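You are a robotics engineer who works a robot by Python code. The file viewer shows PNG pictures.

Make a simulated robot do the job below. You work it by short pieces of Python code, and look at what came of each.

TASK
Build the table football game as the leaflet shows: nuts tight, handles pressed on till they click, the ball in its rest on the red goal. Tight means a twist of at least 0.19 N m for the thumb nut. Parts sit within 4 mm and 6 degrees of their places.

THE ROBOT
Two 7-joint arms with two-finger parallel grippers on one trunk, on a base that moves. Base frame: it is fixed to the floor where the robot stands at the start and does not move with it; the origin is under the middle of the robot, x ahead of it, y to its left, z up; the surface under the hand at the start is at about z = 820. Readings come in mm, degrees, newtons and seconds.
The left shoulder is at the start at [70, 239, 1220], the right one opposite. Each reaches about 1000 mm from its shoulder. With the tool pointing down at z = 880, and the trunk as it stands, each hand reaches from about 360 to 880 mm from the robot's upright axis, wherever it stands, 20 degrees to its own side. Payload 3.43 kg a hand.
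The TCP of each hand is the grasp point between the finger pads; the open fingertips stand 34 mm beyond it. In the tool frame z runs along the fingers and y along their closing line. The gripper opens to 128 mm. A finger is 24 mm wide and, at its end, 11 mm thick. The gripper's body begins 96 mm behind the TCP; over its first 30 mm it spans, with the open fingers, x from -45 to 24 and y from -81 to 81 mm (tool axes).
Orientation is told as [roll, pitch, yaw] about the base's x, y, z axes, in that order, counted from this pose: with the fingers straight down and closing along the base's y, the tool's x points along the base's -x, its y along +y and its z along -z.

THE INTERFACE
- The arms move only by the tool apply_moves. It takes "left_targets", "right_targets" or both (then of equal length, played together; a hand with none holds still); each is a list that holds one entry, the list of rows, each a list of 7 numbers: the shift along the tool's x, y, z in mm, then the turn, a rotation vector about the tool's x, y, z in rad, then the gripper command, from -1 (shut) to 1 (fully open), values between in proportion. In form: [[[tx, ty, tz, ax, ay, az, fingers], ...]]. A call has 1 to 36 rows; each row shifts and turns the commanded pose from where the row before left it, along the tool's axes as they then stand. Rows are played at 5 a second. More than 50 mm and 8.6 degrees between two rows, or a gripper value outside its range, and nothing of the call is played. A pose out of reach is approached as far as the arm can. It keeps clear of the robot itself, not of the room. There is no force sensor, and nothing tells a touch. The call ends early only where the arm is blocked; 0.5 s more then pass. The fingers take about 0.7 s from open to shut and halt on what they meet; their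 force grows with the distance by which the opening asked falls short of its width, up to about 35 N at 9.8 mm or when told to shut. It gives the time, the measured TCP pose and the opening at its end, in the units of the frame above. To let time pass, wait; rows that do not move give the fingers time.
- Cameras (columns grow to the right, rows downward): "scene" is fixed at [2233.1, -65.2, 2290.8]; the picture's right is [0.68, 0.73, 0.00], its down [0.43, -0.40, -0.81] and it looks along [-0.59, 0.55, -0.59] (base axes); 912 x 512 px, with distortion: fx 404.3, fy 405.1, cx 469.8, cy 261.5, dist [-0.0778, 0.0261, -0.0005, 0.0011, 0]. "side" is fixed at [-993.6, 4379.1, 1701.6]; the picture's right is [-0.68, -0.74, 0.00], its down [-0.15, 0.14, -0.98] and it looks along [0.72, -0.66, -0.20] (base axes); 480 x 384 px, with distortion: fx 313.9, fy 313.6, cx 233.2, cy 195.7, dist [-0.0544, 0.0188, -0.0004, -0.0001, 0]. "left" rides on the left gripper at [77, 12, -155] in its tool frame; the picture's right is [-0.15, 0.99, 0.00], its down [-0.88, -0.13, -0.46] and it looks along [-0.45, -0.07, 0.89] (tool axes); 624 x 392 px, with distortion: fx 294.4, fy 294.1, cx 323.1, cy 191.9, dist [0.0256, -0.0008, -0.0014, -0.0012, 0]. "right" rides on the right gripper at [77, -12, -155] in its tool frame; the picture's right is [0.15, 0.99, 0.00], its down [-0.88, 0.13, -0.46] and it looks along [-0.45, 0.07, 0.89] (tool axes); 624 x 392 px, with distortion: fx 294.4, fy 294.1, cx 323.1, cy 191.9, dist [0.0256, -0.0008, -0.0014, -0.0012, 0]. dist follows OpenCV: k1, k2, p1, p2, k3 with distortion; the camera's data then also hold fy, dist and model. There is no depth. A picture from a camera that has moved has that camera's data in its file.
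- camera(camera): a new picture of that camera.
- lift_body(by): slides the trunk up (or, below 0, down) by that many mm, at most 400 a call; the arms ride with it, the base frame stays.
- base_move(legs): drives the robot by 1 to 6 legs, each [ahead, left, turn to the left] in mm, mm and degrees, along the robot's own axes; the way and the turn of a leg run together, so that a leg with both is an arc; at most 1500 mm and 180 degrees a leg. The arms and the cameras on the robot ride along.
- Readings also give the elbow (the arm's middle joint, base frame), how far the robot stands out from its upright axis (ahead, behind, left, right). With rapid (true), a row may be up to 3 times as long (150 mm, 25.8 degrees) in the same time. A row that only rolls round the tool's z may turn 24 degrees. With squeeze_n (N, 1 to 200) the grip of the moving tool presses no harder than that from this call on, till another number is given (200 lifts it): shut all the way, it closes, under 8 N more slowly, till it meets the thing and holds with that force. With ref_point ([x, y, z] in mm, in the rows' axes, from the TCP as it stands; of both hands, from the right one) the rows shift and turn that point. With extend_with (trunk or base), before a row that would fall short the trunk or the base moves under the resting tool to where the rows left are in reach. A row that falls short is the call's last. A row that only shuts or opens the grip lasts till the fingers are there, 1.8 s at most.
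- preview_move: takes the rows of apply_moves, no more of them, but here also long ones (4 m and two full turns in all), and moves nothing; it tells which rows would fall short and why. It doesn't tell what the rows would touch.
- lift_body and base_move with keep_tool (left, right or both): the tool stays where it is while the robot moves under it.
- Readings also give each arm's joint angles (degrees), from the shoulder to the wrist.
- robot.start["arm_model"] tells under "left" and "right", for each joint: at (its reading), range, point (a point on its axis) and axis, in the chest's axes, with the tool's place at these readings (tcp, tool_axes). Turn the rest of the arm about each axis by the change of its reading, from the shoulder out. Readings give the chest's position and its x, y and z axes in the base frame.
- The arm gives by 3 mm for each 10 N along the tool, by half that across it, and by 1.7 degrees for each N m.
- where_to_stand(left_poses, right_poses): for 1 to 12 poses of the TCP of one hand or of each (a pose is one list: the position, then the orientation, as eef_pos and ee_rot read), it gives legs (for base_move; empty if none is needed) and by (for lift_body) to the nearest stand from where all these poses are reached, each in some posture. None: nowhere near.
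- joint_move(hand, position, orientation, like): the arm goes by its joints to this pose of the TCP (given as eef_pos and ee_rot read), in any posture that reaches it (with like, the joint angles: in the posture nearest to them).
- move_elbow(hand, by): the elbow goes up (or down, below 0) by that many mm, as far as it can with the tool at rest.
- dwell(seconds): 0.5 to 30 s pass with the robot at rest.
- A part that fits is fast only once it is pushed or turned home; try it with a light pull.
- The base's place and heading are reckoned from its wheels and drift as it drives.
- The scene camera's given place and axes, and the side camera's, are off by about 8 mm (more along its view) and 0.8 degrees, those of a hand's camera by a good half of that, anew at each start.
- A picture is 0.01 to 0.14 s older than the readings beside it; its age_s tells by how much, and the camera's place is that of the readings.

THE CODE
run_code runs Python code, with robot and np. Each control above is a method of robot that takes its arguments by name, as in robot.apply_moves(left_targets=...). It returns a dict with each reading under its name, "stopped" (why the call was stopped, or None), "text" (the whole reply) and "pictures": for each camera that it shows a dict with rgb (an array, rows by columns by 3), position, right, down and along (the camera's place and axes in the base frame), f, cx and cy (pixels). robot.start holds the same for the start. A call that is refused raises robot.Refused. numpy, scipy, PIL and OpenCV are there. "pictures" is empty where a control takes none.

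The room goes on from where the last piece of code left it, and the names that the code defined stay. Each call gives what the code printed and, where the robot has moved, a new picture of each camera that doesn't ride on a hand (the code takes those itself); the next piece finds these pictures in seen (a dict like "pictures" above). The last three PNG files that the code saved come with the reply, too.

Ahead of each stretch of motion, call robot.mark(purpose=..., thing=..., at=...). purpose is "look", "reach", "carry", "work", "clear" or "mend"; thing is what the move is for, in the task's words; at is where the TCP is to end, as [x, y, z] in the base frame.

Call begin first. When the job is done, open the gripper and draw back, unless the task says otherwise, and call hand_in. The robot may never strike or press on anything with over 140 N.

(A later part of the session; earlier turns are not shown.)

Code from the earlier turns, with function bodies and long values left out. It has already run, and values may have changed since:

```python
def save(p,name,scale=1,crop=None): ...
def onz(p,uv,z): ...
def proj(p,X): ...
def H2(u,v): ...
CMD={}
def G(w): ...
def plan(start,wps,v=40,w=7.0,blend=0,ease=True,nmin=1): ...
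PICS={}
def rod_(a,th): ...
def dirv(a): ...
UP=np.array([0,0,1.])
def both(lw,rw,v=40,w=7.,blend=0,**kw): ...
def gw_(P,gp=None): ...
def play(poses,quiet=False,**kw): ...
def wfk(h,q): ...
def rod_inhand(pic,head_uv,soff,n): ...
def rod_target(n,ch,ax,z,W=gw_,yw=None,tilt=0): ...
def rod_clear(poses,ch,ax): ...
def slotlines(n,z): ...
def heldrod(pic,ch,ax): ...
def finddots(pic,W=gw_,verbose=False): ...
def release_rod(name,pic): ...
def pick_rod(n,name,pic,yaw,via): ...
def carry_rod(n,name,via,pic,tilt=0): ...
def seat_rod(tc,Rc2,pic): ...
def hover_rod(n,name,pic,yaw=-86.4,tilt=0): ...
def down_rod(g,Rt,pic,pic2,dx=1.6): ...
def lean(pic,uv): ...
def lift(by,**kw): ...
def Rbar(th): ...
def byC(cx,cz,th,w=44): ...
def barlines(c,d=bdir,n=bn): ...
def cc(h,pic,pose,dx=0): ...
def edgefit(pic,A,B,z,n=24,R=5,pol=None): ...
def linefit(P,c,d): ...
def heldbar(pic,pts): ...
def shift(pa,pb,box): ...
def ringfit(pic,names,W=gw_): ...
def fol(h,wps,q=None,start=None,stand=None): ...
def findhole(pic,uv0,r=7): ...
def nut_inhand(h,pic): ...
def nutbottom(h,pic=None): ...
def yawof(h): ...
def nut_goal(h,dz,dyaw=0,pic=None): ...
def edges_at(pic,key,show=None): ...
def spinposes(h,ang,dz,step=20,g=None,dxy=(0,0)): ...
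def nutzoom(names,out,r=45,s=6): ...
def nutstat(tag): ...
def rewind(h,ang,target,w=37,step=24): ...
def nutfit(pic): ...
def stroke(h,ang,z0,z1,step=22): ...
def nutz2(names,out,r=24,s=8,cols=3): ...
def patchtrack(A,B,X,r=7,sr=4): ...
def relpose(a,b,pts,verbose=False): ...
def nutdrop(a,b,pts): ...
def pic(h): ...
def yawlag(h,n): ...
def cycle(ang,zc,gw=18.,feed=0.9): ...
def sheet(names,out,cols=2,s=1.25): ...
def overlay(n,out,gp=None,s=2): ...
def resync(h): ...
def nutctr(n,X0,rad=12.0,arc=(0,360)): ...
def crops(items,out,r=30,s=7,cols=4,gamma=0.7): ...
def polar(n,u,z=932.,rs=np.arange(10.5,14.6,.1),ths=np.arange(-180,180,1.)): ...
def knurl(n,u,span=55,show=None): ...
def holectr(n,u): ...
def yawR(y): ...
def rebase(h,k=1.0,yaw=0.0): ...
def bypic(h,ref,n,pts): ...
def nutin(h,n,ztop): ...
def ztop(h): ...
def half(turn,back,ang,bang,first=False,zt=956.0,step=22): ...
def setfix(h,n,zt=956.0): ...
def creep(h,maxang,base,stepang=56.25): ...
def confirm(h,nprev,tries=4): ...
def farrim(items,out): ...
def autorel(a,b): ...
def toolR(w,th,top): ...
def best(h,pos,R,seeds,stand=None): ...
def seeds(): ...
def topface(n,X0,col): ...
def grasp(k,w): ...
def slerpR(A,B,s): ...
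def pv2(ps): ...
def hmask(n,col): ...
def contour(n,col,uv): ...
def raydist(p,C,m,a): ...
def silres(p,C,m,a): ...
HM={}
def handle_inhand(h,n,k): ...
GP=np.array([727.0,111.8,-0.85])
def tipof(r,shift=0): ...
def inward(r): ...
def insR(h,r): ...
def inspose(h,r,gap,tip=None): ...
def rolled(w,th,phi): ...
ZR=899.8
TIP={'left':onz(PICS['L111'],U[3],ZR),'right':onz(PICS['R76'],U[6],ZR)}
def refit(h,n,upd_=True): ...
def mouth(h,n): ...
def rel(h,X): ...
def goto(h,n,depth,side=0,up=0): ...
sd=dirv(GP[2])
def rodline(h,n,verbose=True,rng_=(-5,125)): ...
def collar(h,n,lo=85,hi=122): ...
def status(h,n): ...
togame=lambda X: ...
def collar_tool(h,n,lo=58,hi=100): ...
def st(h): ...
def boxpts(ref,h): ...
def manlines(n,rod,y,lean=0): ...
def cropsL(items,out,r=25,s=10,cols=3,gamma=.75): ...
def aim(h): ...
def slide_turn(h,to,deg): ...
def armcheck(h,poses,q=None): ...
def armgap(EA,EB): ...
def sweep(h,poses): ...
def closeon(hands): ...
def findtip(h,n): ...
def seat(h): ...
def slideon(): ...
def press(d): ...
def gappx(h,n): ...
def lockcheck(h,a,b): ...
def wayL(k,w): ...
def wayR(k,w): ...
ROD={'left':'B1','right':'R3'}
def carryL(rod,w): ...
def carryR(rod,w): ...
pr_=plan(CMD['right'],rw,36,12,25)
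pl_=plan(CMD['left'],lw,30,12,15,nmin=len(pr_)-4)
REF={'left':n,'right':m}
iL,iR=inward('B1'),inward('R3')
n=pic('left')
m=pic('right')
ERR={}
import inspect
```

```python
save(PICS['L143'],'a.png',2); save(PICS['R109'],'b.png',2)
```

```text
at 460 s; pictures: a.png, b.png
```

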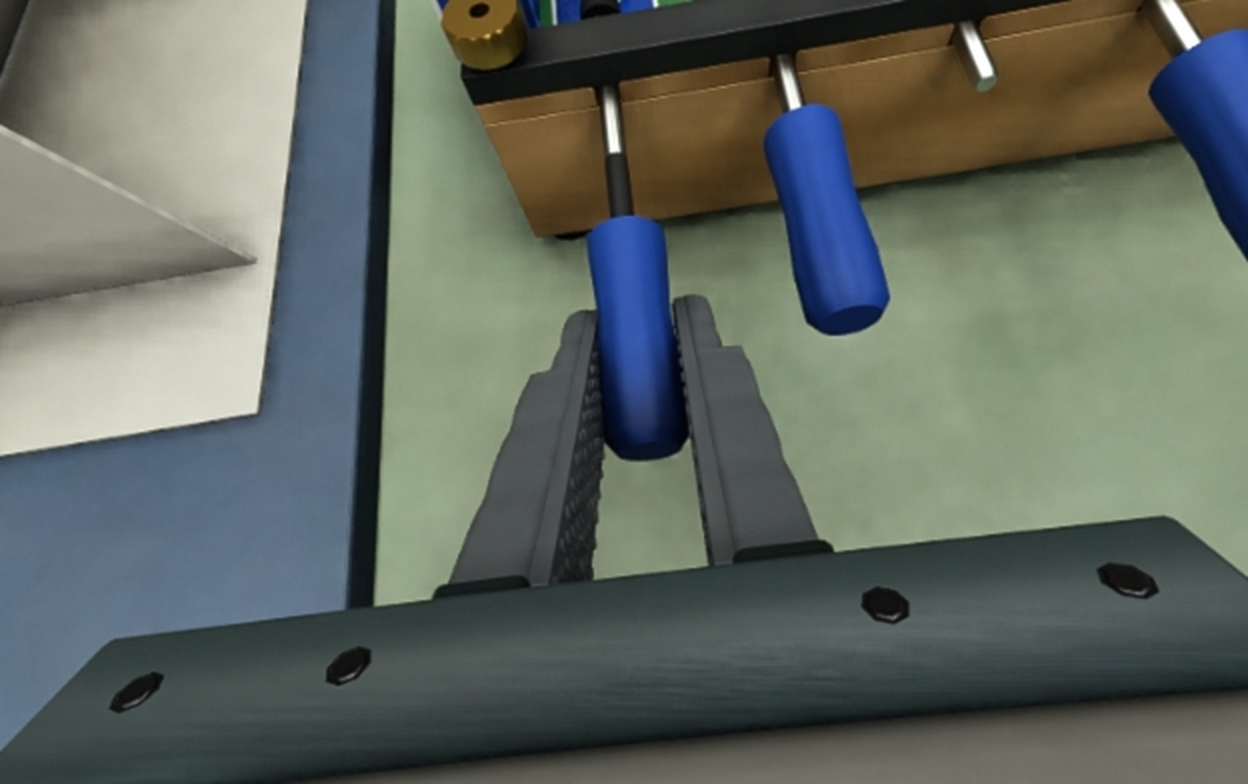

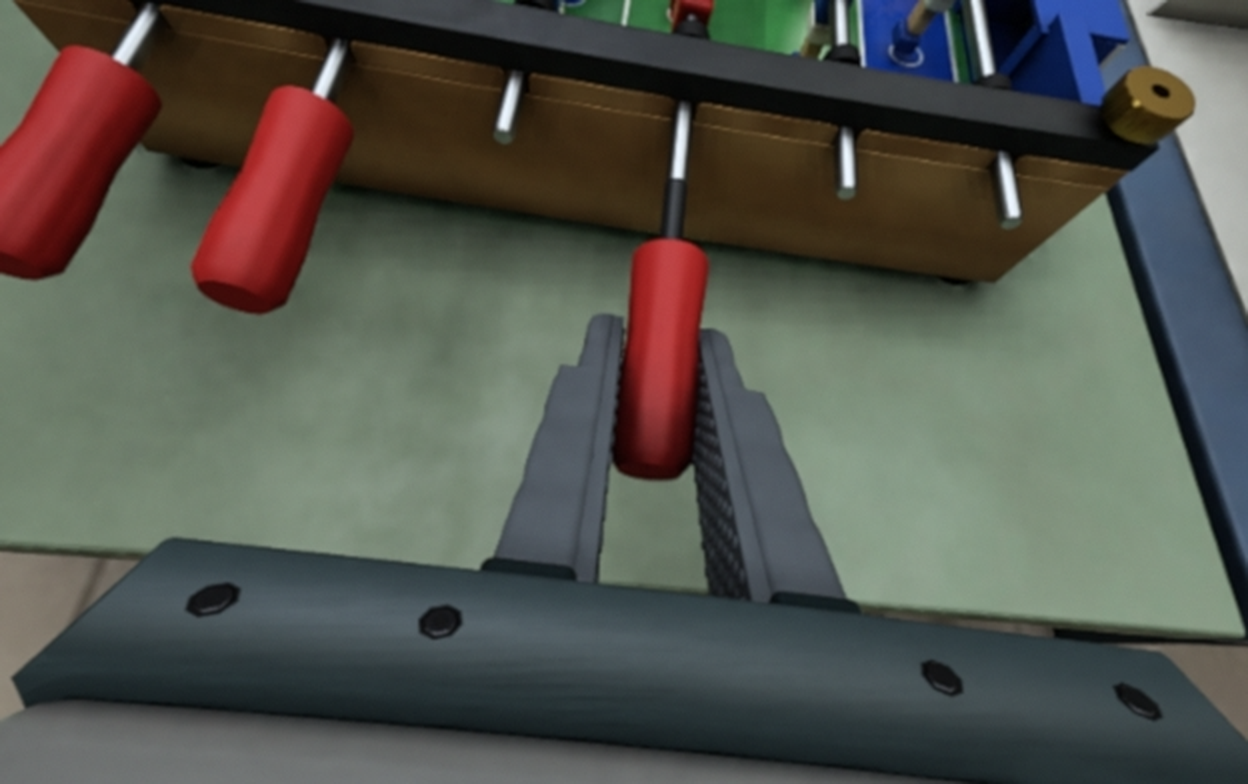

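```python
robot.mark(purpose='work',thing='blue and red handles, pressed onto their rods',at=[float(v) for v in (CMD['left'][0]+inward('B1')*(seat('left')+8))])
n1,m1=slideon()
print(gappx('left',n1),gappx('right',m1))
save(PICS[n1],'a.png',2); save(PICS[m1],'b.png',2)
```

```text
L144 mouth [-0.4 41.4  0.4] slip -0.0 on by 26.74 behind aim 0.5 up 1.3
R110 mouth [-0.5 45.6  1.5] slip -0.6 on by 23.43 behind aim 0.1 up -0.4
16.05 18.65
at 463 s; pictures: scene, side, a.png, b.png
```

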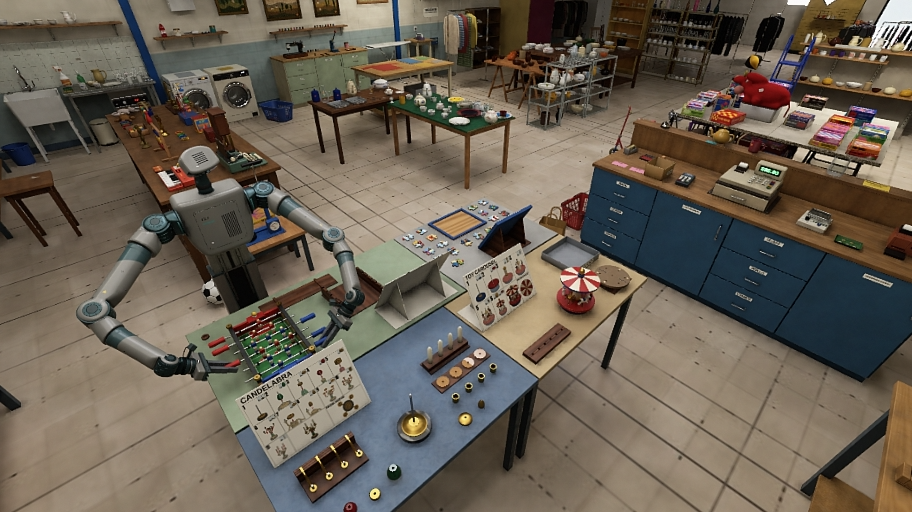

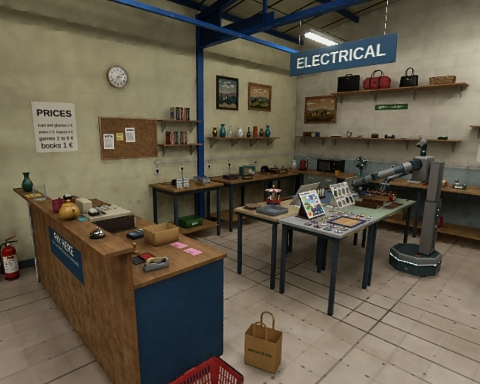

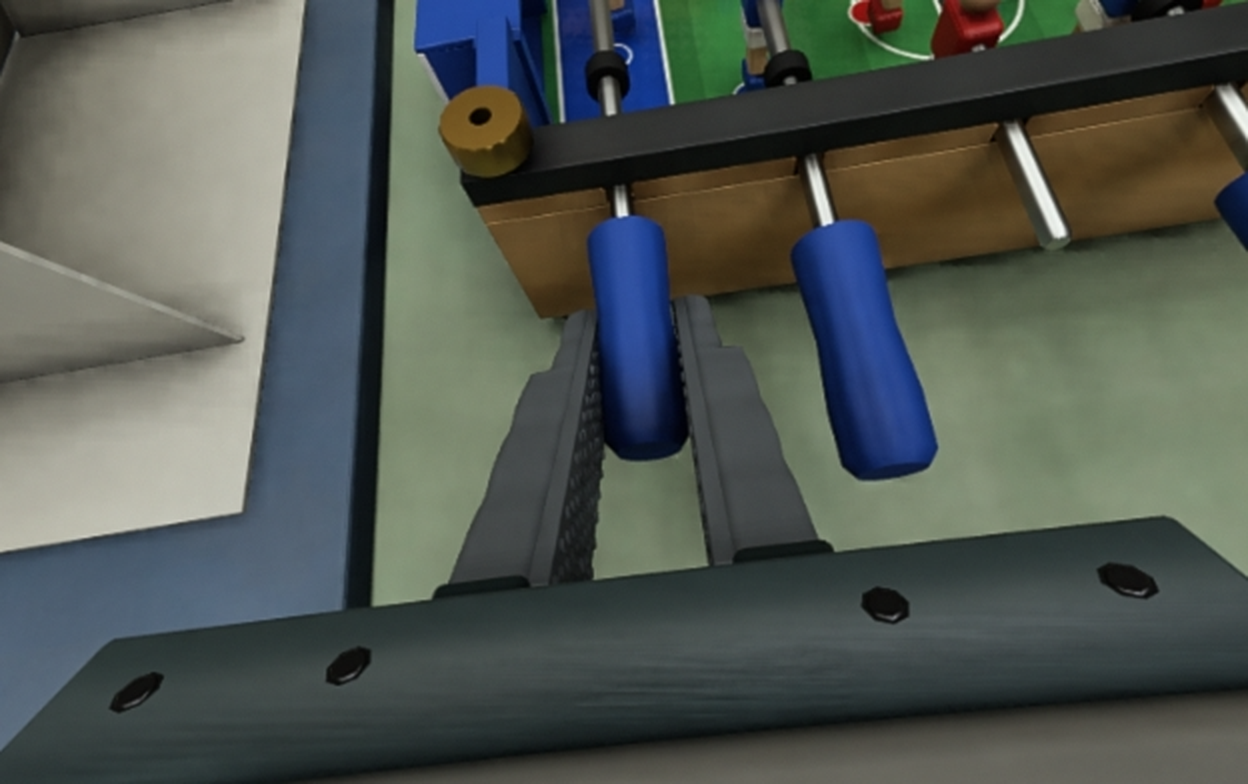

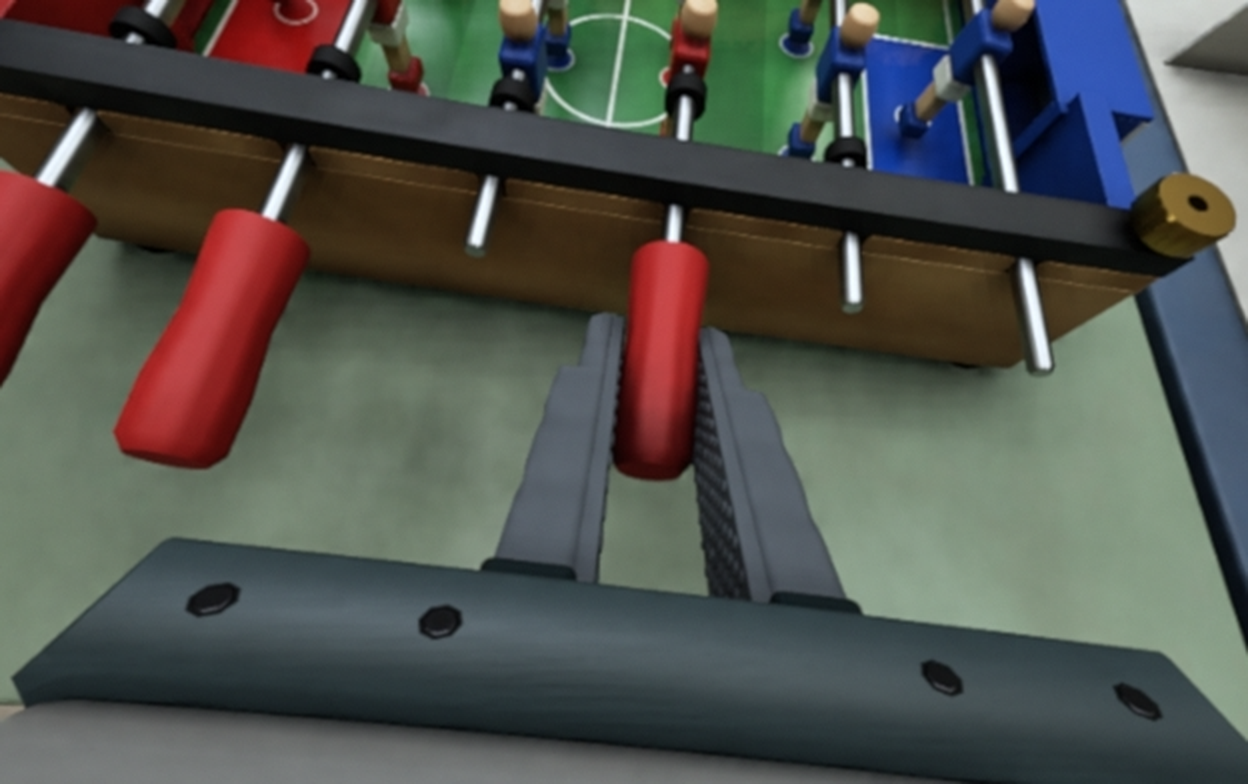

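```python
for k in range(94,111):
    n='R%d'%k
    if n in PICS:
        t=PICS[n]['T'][0]
        try: g=gappx('right',n)
        except Exception as e: g=None
        print(n,t.round(1),togame(t).round(1),g,round(93.5-collar_tool('right',n)[0],2))
for k in range(130,145):
    n='L%d'%k
    if n in PICS:
        t=PICS[n]['T'][0]
        try: g=gappx('left',n)
        except Exception as e: g=None
        print(n,t.round(1),togame(t).round(1),g,round(93.5-collar_tool('left',n)[0],2))
print(togame(mouth('right','R110')),togame(mouth('left','L144')))
```

```text
R94 [568.1 -96.7 899.6] [-155.8 -210.9  899.6] 24.32 28.85
R95 [568.5 -93.6 900.3] [-155.4 -207.7  900.3] 23.45 30.2
R96 [525.1 392.1 868.9] [-206.1  277.2  868.9] 19.67 -5.8
R97 [524.2 392.6 868.9] [-206.9  277.7  868.9] 15.27 24.15
R98 [ 630.1 -147.8  901.7] [ -93.1 -261.   901.7] 8.1 18.95
R99 [ 629.8 -130.7  902.1] [ -93.6 -243.9  902.1] 22.72 -5.45
R100 [629.6 -83.4 901.2] [ -94.5 -196.6  901.2] 16.72 27.5
R101 [630.5 -80.7 899.9] [ -93.7 -193.9  899.9] 13.47 28.25
R102 [630.5 -80.6 899.9] [ -93.7 -193.8  899.9] 13.62 28.2
R103 [630.4 -98.8 900.9] [ -93.5 -212.   900.9] 24.45 28.3
R104 [630.5 -96.5 900.4] [ -93.4 -209.7  900.4] 23.52 29.95
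R105 [607.7 382.1 868. ] [-123.3  268.5  868. ] 19.97 24.85
R106 [607.3 383.7 867.8] [-123.8  270.1  867.8] 16.95 18.35
R107 [ 754.1 -147.   898.8] [  30.9 -258.4  898.8] 9.25 18.35
R108 [ 752.8 -134.   901. ] [  29.4 -245.4  901. ] 16.02 31.0
R109 [ 752.8 -134.   901. ] [  29.4 -245.4  901. ] 12.7 31.05
R110 [752.7 -85.8 902. ] [  28.6 -197.2  902. ] 18.65 24.05
L130 [929.7 486.9 870.3] [197.1 378.1 870.3] 19.27 1.15
L131 [930.1 489.2 870.5] [197.5 380.4 870.5] 13.37 -4.95
L132 [824.  370.8 902.7] [ 93.2 260.4 902.7] 5.27 20.35
L133 [822.1 352.5 900.7] [ 91.5 242.1 900.7] 19.27 -5.3
L134 [820.2 308.3 900.5] [ 90.3 197.9 900.5] 17.02 26.0
L135 [822.1 305.  901. ] [ 92.2 194.6 901. ] 12.72 27.2
L136 [821.7 305.  900.7] [ 91.8 194.6 900.7] 12.75 27.1
L137 [821.1 320.8 901.7] [ 91.  210.4 901.7] 21.95 26.9
L138 [820.7 320.4 901.8] [ 90.6 210.  901.8] 22.52 28.2
L139 [964.1 425.2 870.1] [232.4 316.9 870.1] 17.22 21.05
L140 [964.6 423.7 869.4] [232.9 315.4 869.4] 16.8 5.0
L141 [886.1 369.9 901.4] [155.3 260.5 901.4] 6.85 19.9
L142 [882.7 350.2 901.1] [152.1 240.6 901.1] 8.27 -4.55
L143 [882.7 350.2 901.1] [152.1 240.6 901.1] 14.47 -4.6
L144 [883.  306.2 901.2] [153.1 196.7 901.2] 16.05 26.75
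[  29.1 -148.2  901.3] [153.3 147.2 900.2]
at 463 s; pictures: none, as the robot has not moved
```

```python
n2,m2=press(8)
lockcheck('left',n1,n2); lockcheck('right',m1,m2)
print(gappx('left',n2),gappx('right',m2), togame(mouth('left',n2)).round(1),togame(mouth('right',m2)).round(1),aim('left'),aim('right'))
save(PICS[n2],'a.png',2); save(PICS[m2],'b.png',2)
```

```text
L145 mouth [-0.2 44.5  0.8] slip 0.1 on by 28.34 behind aim 5.4 up 1.6
R111 mouth [ 0.  50.7  0.9] slip -0.6 on by 28.35 behind aim 2.9 up -1.0
left collar moved px 0.38 1.88 q 0.99
right collar moved px -0.25 5.0 q 0.99
13.02 12.5 [153.5 144.1 900.6] [  29.6 -143.1  900.7] 49.904889474079965 53.65661842439442
at 464 s; pictures: scene, side, a.png, b.png
```

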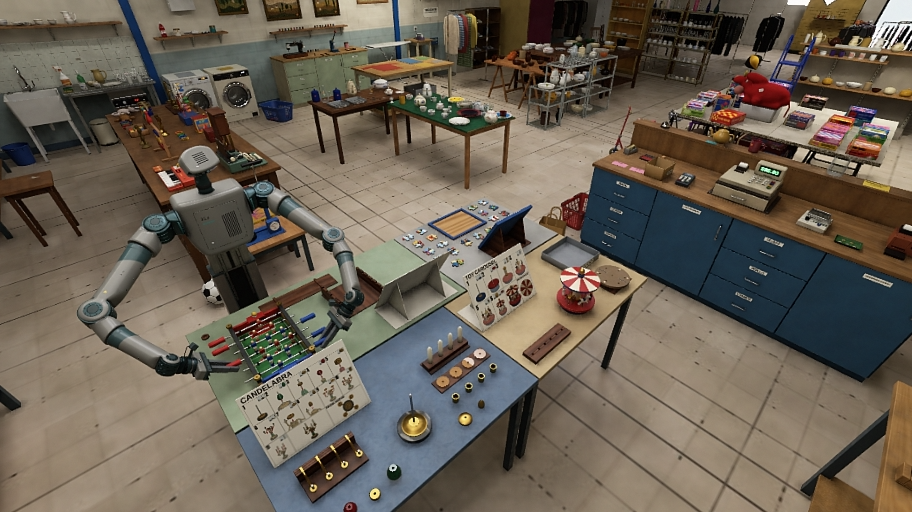

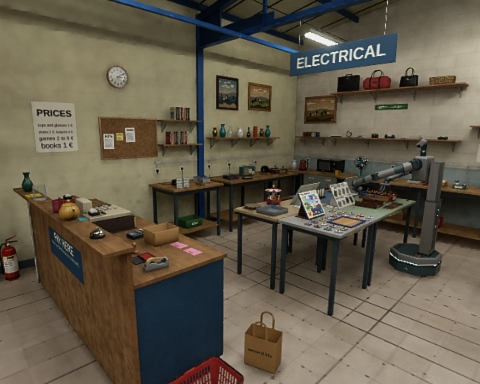

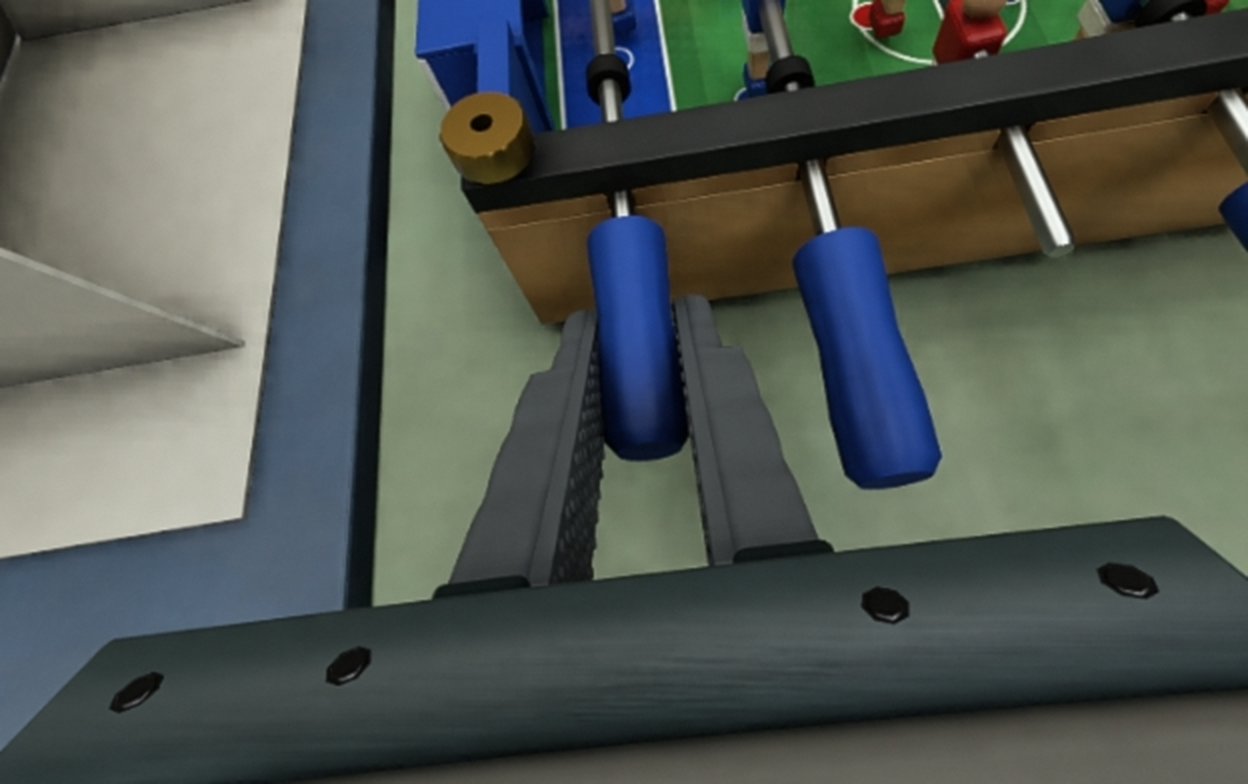

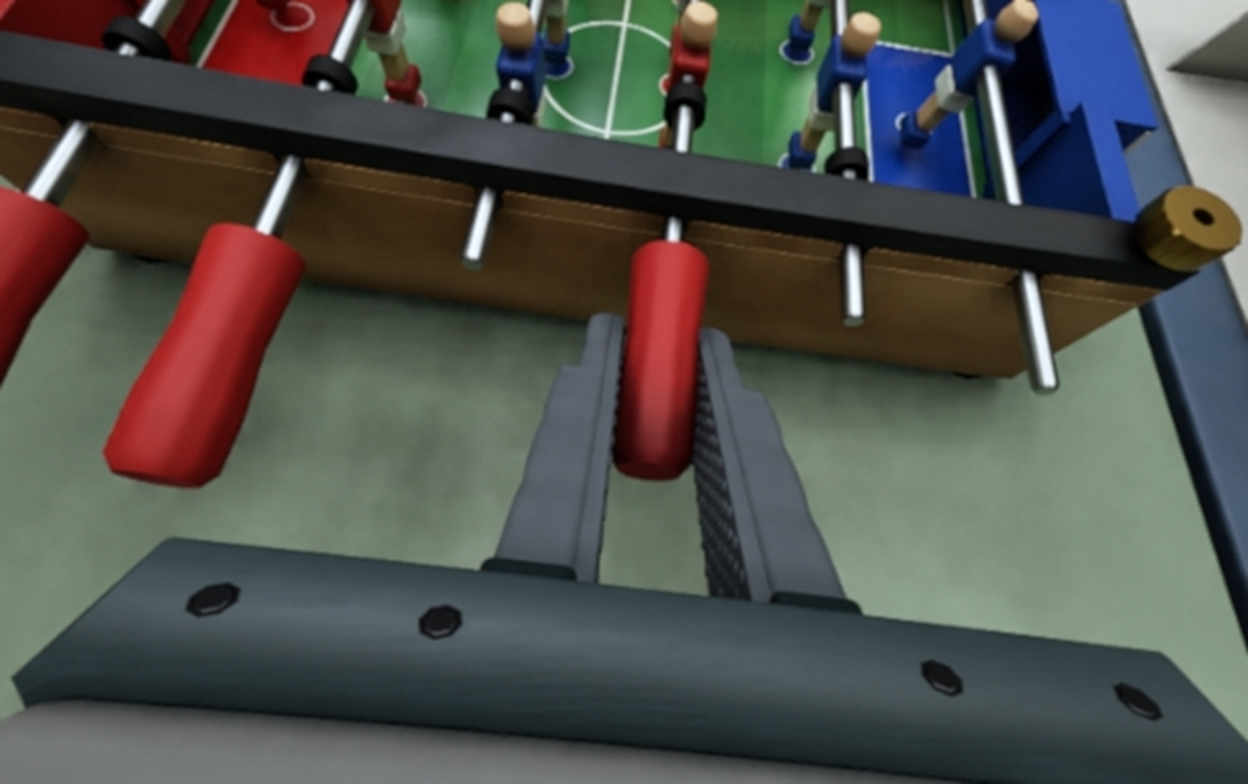

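```python
Y=(255,255,0);Cc=(0,255,255);Mg=(255,0,255)
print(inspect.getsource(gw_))
def L3(n,rod,y): return [(manlines(n,rod,y,0),Y),(manlines(n,rod,y,10),Cc),(manlines(n,rod,y,-10),Mg)]
items=[(m2,np.array([480.,38.]),L3(m2,'B1',-16)),(m2,np.array([345.,35.]),L3(m2,'R3',-60+16)),(n2,np.array([485.,20.]),L3(n2,'R3',60+16)),
(m2,np.array([415.,40.]),L3(m2,'B2',-45)),(m2,np.array([265.,35.]),L3(m2,'B3',-60)),(n2,np.array([305.,20.]),L3(n2,'B1',-16))]
cropsL(items,'a.png',r=42,s=6)
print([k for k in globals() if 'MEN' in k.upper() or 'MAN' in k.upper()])
```

```text
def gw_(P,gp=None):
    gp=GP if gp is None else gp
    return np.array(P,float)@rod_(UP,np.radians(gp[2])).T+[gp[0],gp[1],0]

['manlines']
at 464 s; pictures: a.png
```

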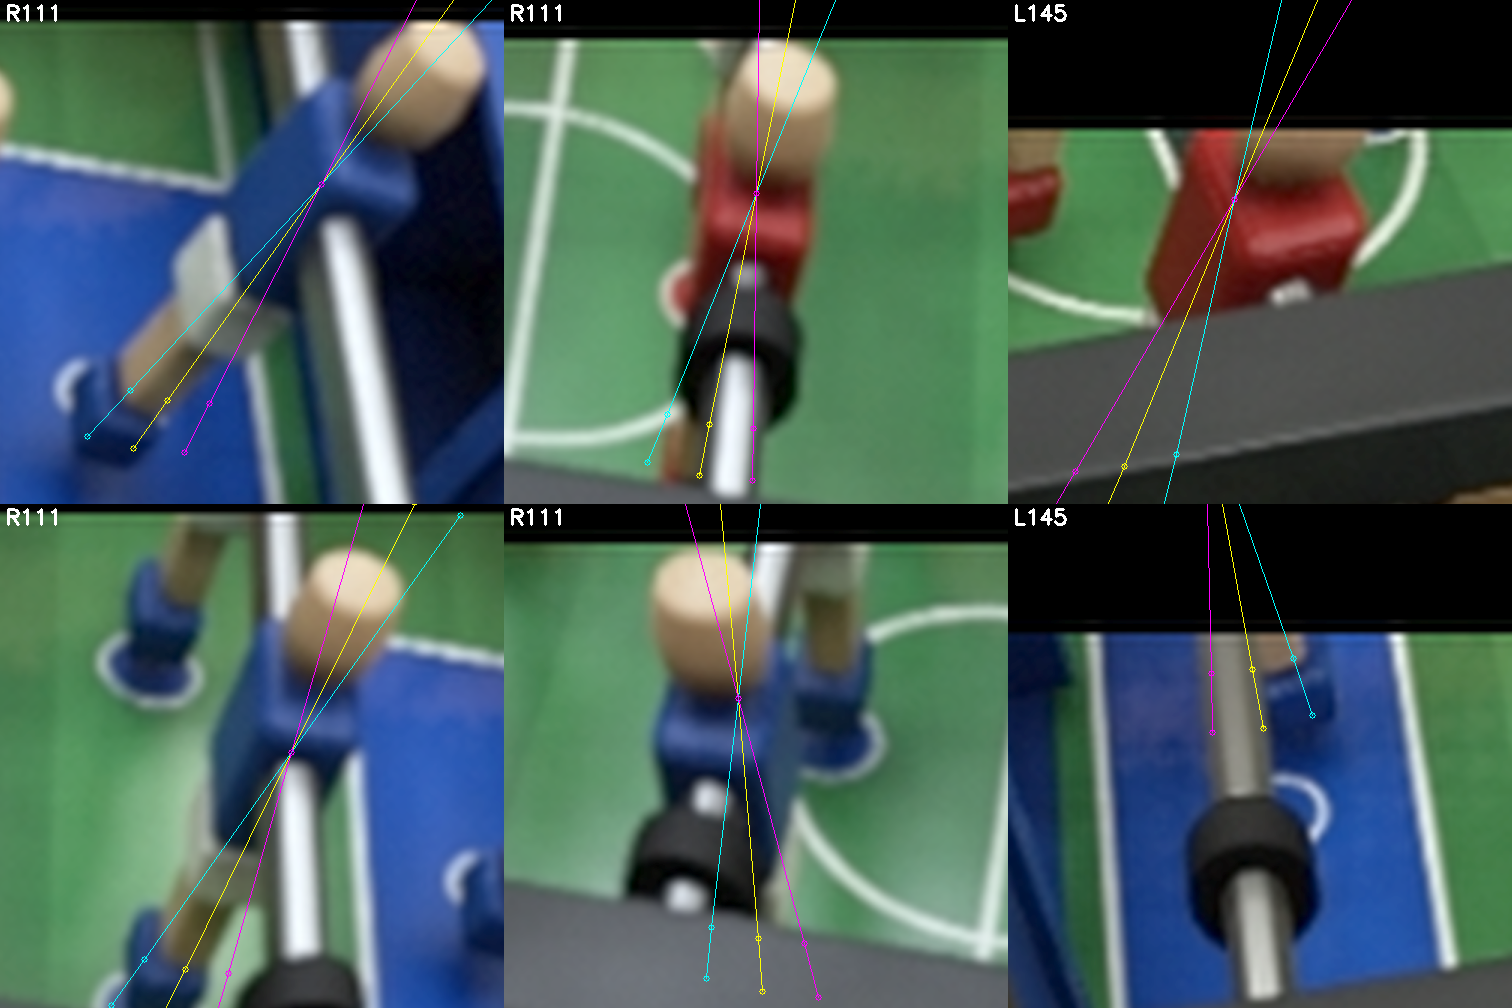

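```python
wl=slide_turn('left',27.6,-6); wr=slide_turn('right',34.5,0)
robot.mark(purpose='work',thing='handles: light pull, rods to the middle',at=[float(v) for v in wl[0]])
both([wl],[wr],v=3.5,quiet=True)
n3,m3=st('left'),st('right')
lockcheck('left',n2,n3); lockcheck('right',m2,m3)
print(gappx('left',n3),gappx('right',m3), togame(mouth('left',n3)).round(1),togame(mouth('right',m3)).round(1))
save(PICS[n3],'a.png',2); save(PICS[m3],'b.png',2)
```

```text
L146 mouth [ 0.1 28.3  0.6] slip 0.0 on by 28.62 behind aim -0.7 up 1.4
R112 mouth [ 0.5 35.9  0.7] slip -0.3 on by 28.63 behind aim -1.4 up -1.4
left collar moved px -0.25 -0.12 q 0.99
right collar moved px 0.38 0.12 q 0.97
23.0 19.42 [153.8 160.3 900.4] [  30.1 -157.9  900.5]
at 466 s; pictures: scene, side, a.png, b.png
```

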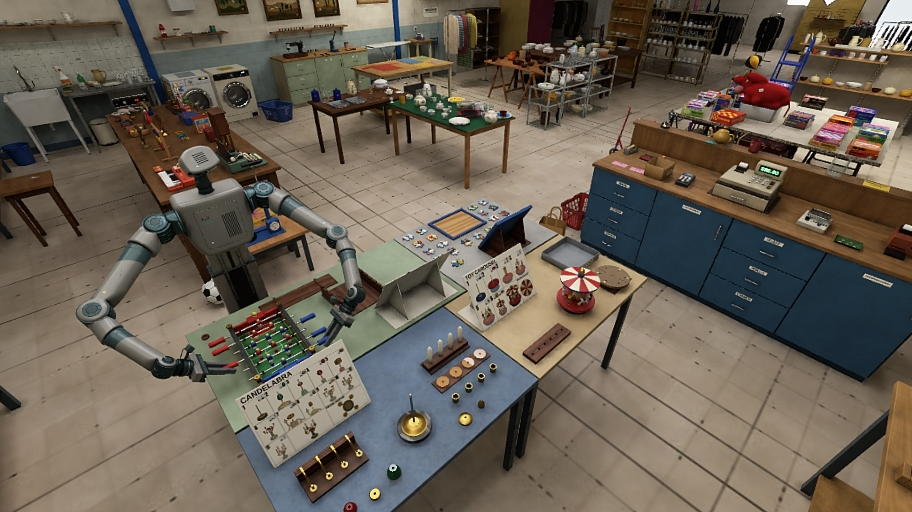

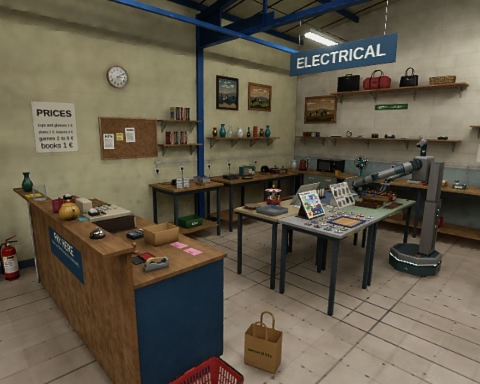

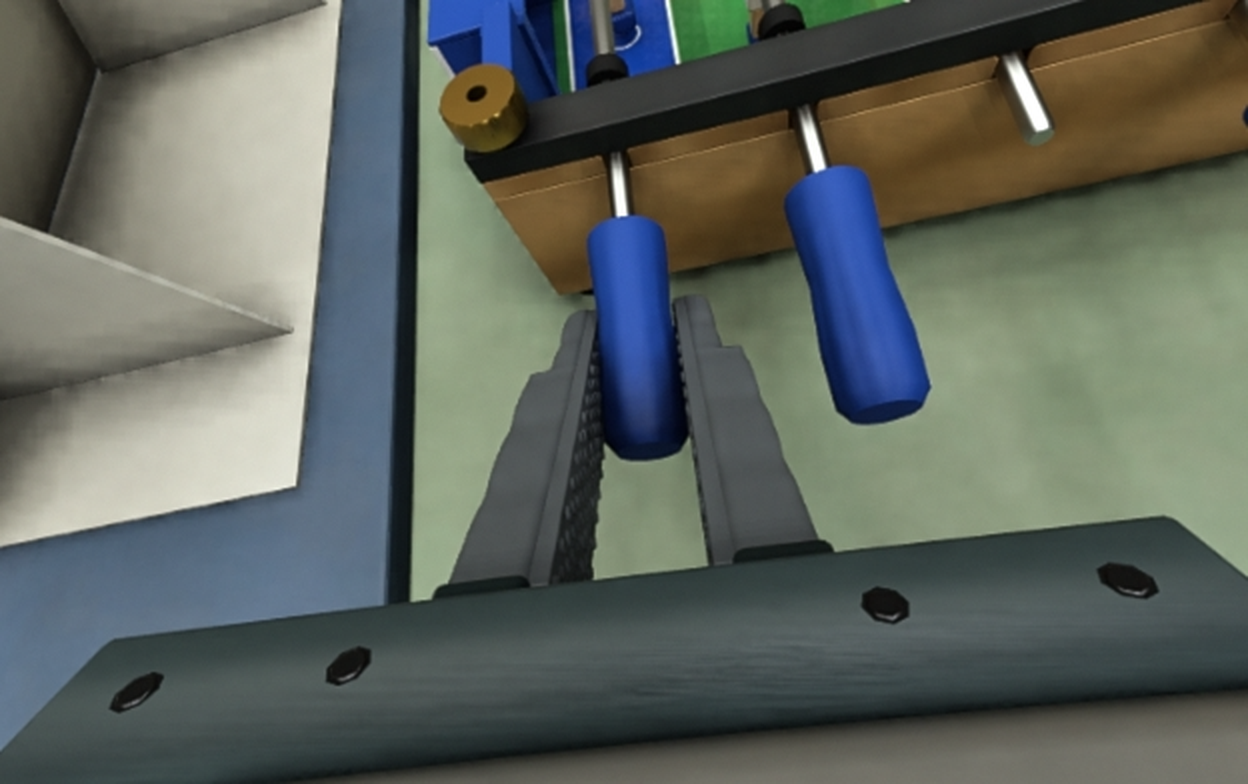

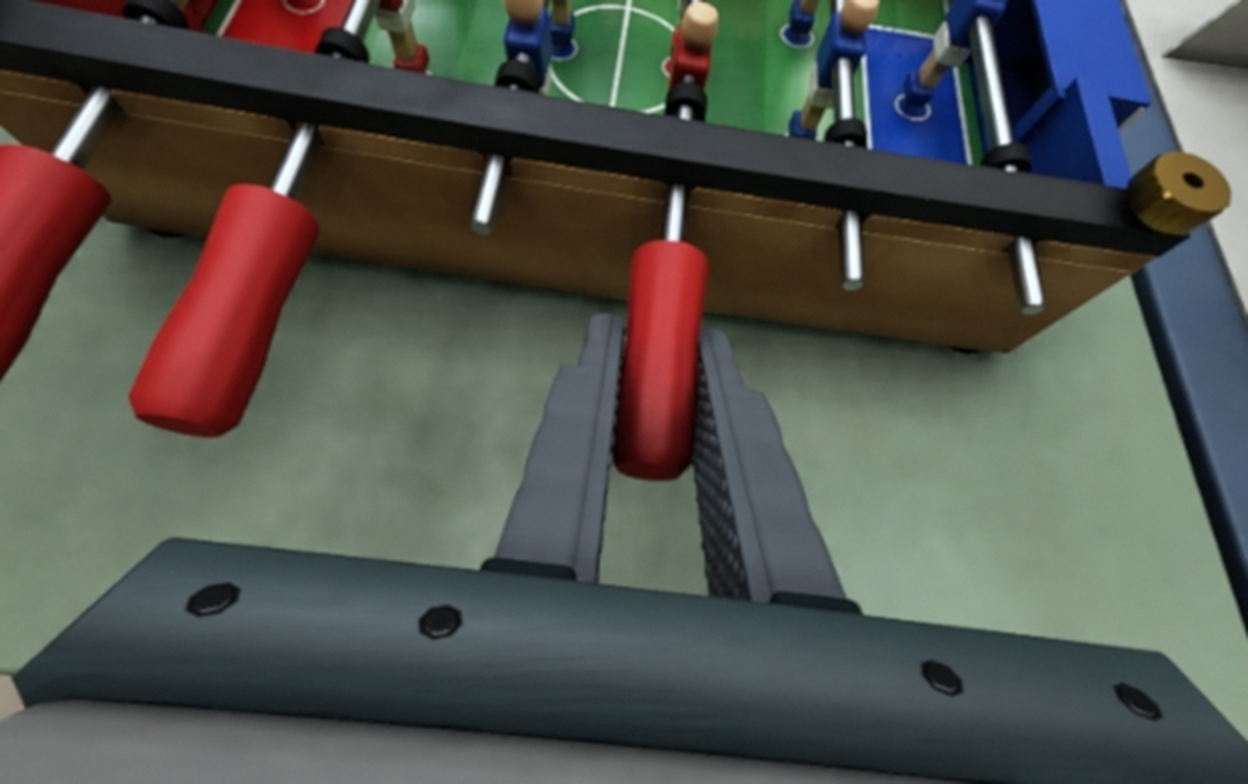

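```python
items=[(m3,np.array([470.,30.]),L3(m3,'B1',0)),(m3,np.array([345.,35.]),L3(m3,'R3',-60)),(n3,np.array([305.,20.]),L3(n3,'B1',0))]
cropsL(items,'a.png',r=42,s=6)
for nm,u in (('B3',(481,229)),('B2',(853,285)),('B1',(1033,307))):
    print(nm,togame(onz(PICS[m3],H2(*u),ZR)).round(1))
print('R3',togame(onz(PICS[n3],H2(1042,136),ZR)).round(1))
def mk(n,pts,r=30,s=8):
    return [(n,np.array(proj(PICS[n],gw_(p)),float),[([proj(PICS[n],gw_(np.array(p)+[dx,0,0])) for dx in(-8,8)],Y),([proj(PICS[n],gw_(np.array(p)+[dx,4,0])) for dx in(-8,8)],Cc),([proj(PICS[n],gw_(np.array(p)+[dx,-4,0])) for dx in(-8,8)],Mg)]) for p in pts]
cropsL(mk(m3,[(-31,-152,ZR),(93,-152,ZR),(155,-152,ZR)])+mk(n3,[(31,152,ZR)]),'b.png',r=25,s=8,cols=4)
```

```text
B3 [ -31.4 -156.7  899.8]
B2 [  92.2 -156.5  899.8]
B1 [ 155.5 -154.8  899.8]
R3 [ 30.7 156.7 899.8]
at 466 s; pictures: a.png, b.png
```

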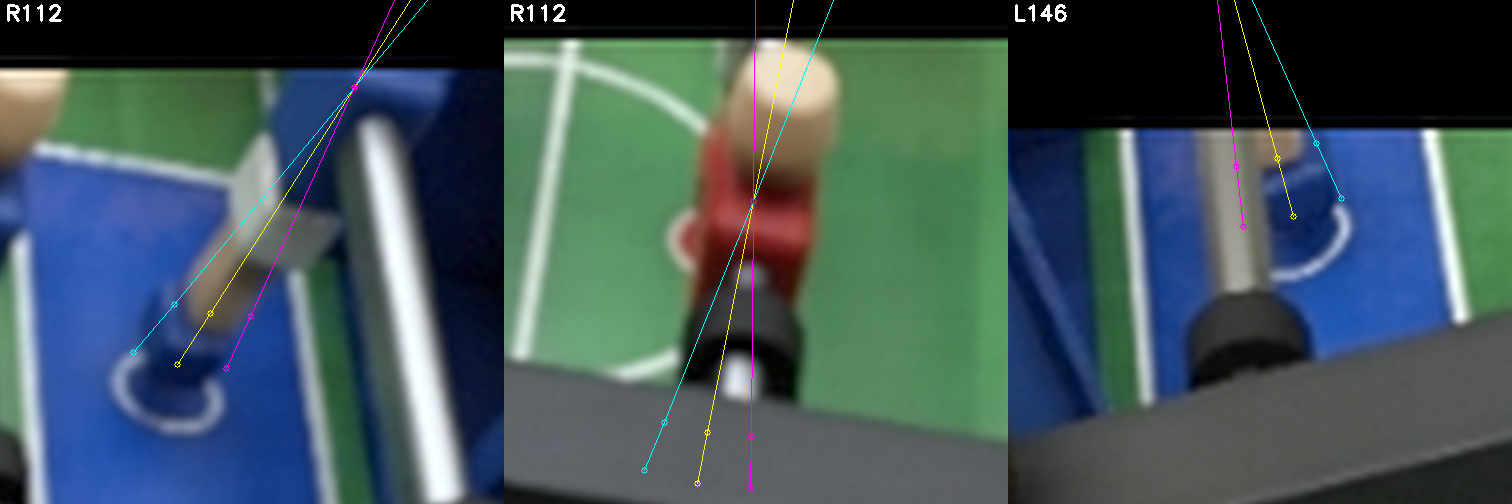

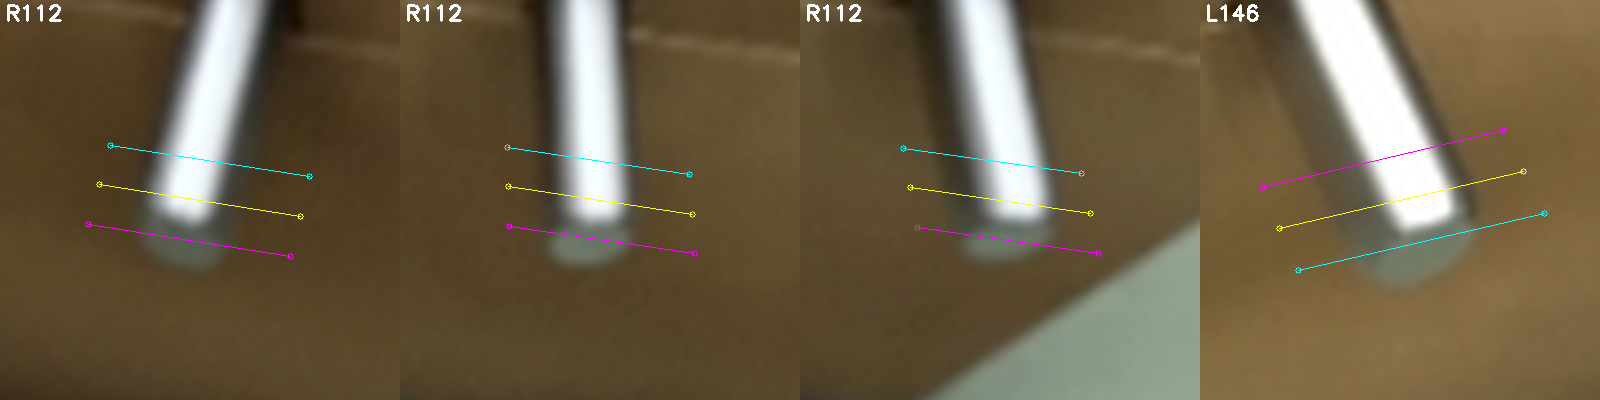

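```python
def outw(h,end,Rend):
    p,R,_=CMD[h]; return [(p-R[:,2]*25,None,G(42),14),(p-R[:,2]*62,None,G(42),22),(np.array(end,float),Rend,G(42))]
# final orientations: the same tilt, turned a little to the game's middle
RL=rod_(UP,np.radians(-8))@rod_(dirv(GP[2]+90),np.radians(6))@CMD['left'][1]
RR=rod_(UP,np.radians(4))@CMD['right'][1]
eL=[800,350,1075]; eR=[700,-135,1075]
c0={h:[CMD[h][0],CMD[h][1],G(42)] for h in CMD}
wL,wR=outw('left',eL,RL),outw('right',eR,RR)
a=plan(c0['left'],wL,35,6,25); b=plan(c0['right'],wR,35,6,25)
n=max(len(a),len(b)); a=plan(c0['left'],wL,35,6,25,nmin=n); b=plan(c0['right'],wR,35,6,25,nmin=n)
pv2({'left':a,'right':b}); sweep('left',a); sweep('right',b)
_=armcheck('left',a); _=armcheck('right',b)
print(np.array([p for p,_,_ in a]).round(0)); print(np.array([p for p,_,_ in b]).round(0))
```

```text
10 every row is in reach
left max y near leaflet 522.0 | lowest over game None | lowest over rack 993.0 | max x 963.0
right max y near leaflet -67.0 | lowest over game None | lowest over rack None | max x 832.0
left forearm axis to game min 285 (array([ 869.,  504., 1053.]), array([883., 323., 903.])) ik err 0.2 end J [ 79.  46. -91.  79. 135. -65.  98.] elbow [ 533.  684. 1289.]
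right forearm axis to game min 284 (array([ 750., -280., 1057.]), array([ 752., -100.,  905.])) ik err 0.2 end J [ 78.  67. -92.  98. 134. -60.  99.] elbow [ 414. -461. 1303.]
[[ 883.  323.  903.]
 [ 883.  332.  910.]
 [ 882.  345.  921.]
 [ 880.  360.  934.]
 [ 870.  365.  955.]
 [ 854.  362.  984.]
 [ 837.  358. 1012.]
 [ 820.  354. 1041.]
 [ 805.  351. 1066.]
 [ 800.  350. 1075.]]
[[ 752. -100.  905.]
 [ 752. -108.  912.]
 [ 752. -120.  922.]
 [ 752. -134.  934.]
 [ 747. -142.  953.]
 [ 736. -142.  982.]
 [ 725. -139. 1011.]
 [ 713. -137. 1041.]
 [ 703. -136. 1066.]
 [ 700. -135. 1075.]]
at 466 s; pictures: scene, side
```

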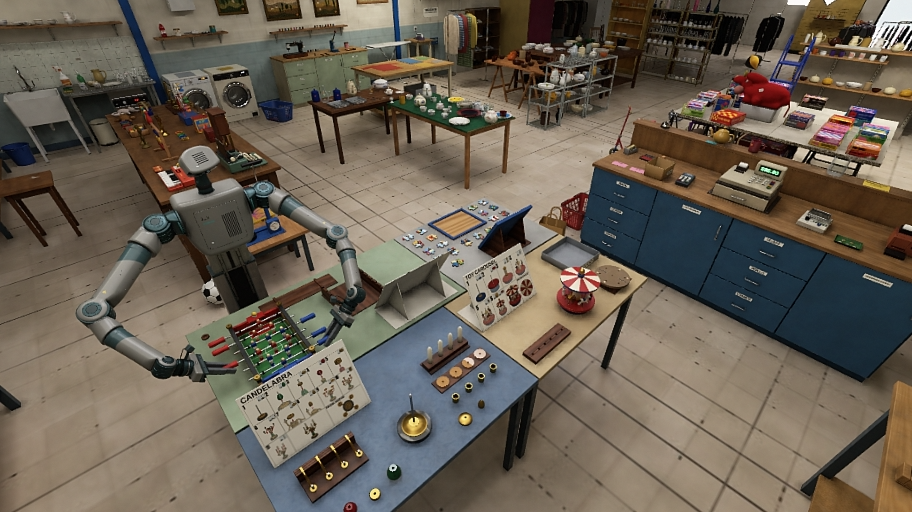

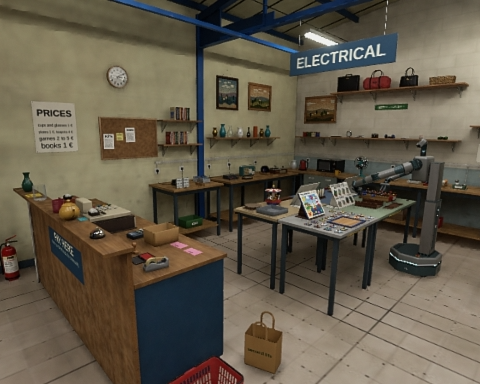

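```python
robot.mark(purpose='clear',thing='handles of the table football game',at=[float(v) for v in eL])
play({h:[[CMD[h][0],CMD[h][1],G(42)]] for h in('left','right')},quiet=True)
def outw(h,end,Rend):
    p,R,_=CMD[h]; return [(p-R[:,2]*25,None,G(42),14),(p-R[:,2]*76,None,G(42),24),(np.array(end,float),Rend,G(80))]
eL=[800,365,1075]; eR=[700,-150,1075]
both(outw('left',eL,RL),outw('right',eR,RR),v=35,w=6,blend=22)
nf,mf=pic('left'),pic('right'); save(PICS[nf],'a.png',2); save(PICS[mf],'b.png',2); print(nf,mf)
```

```text
left pos [ 801.7  364.3 1075.2] rot [ 0.  49.7 81.4] w 80.0 | meas-cmd [ 1.7 -0.7  0.2] [ 0.3 -0.   0.1] J [ 79.  47. -91.  79. 134. -65.  98.]
right pos [ 701.  -150.5 1074.6] rot [  0.   49.9 -86.8] w 79.9 | meas-cmd [ 1.  -0.5 -0.4] [-0.1 -0.   0.1] J [ 78.  68. -92.  96. 135. -62.  97.]
t 470.1 stopped None chest [151.4, 160.3, 1348.9]
L147 R113
at 470 s; pictures: scene, side, a.png, b.png
```

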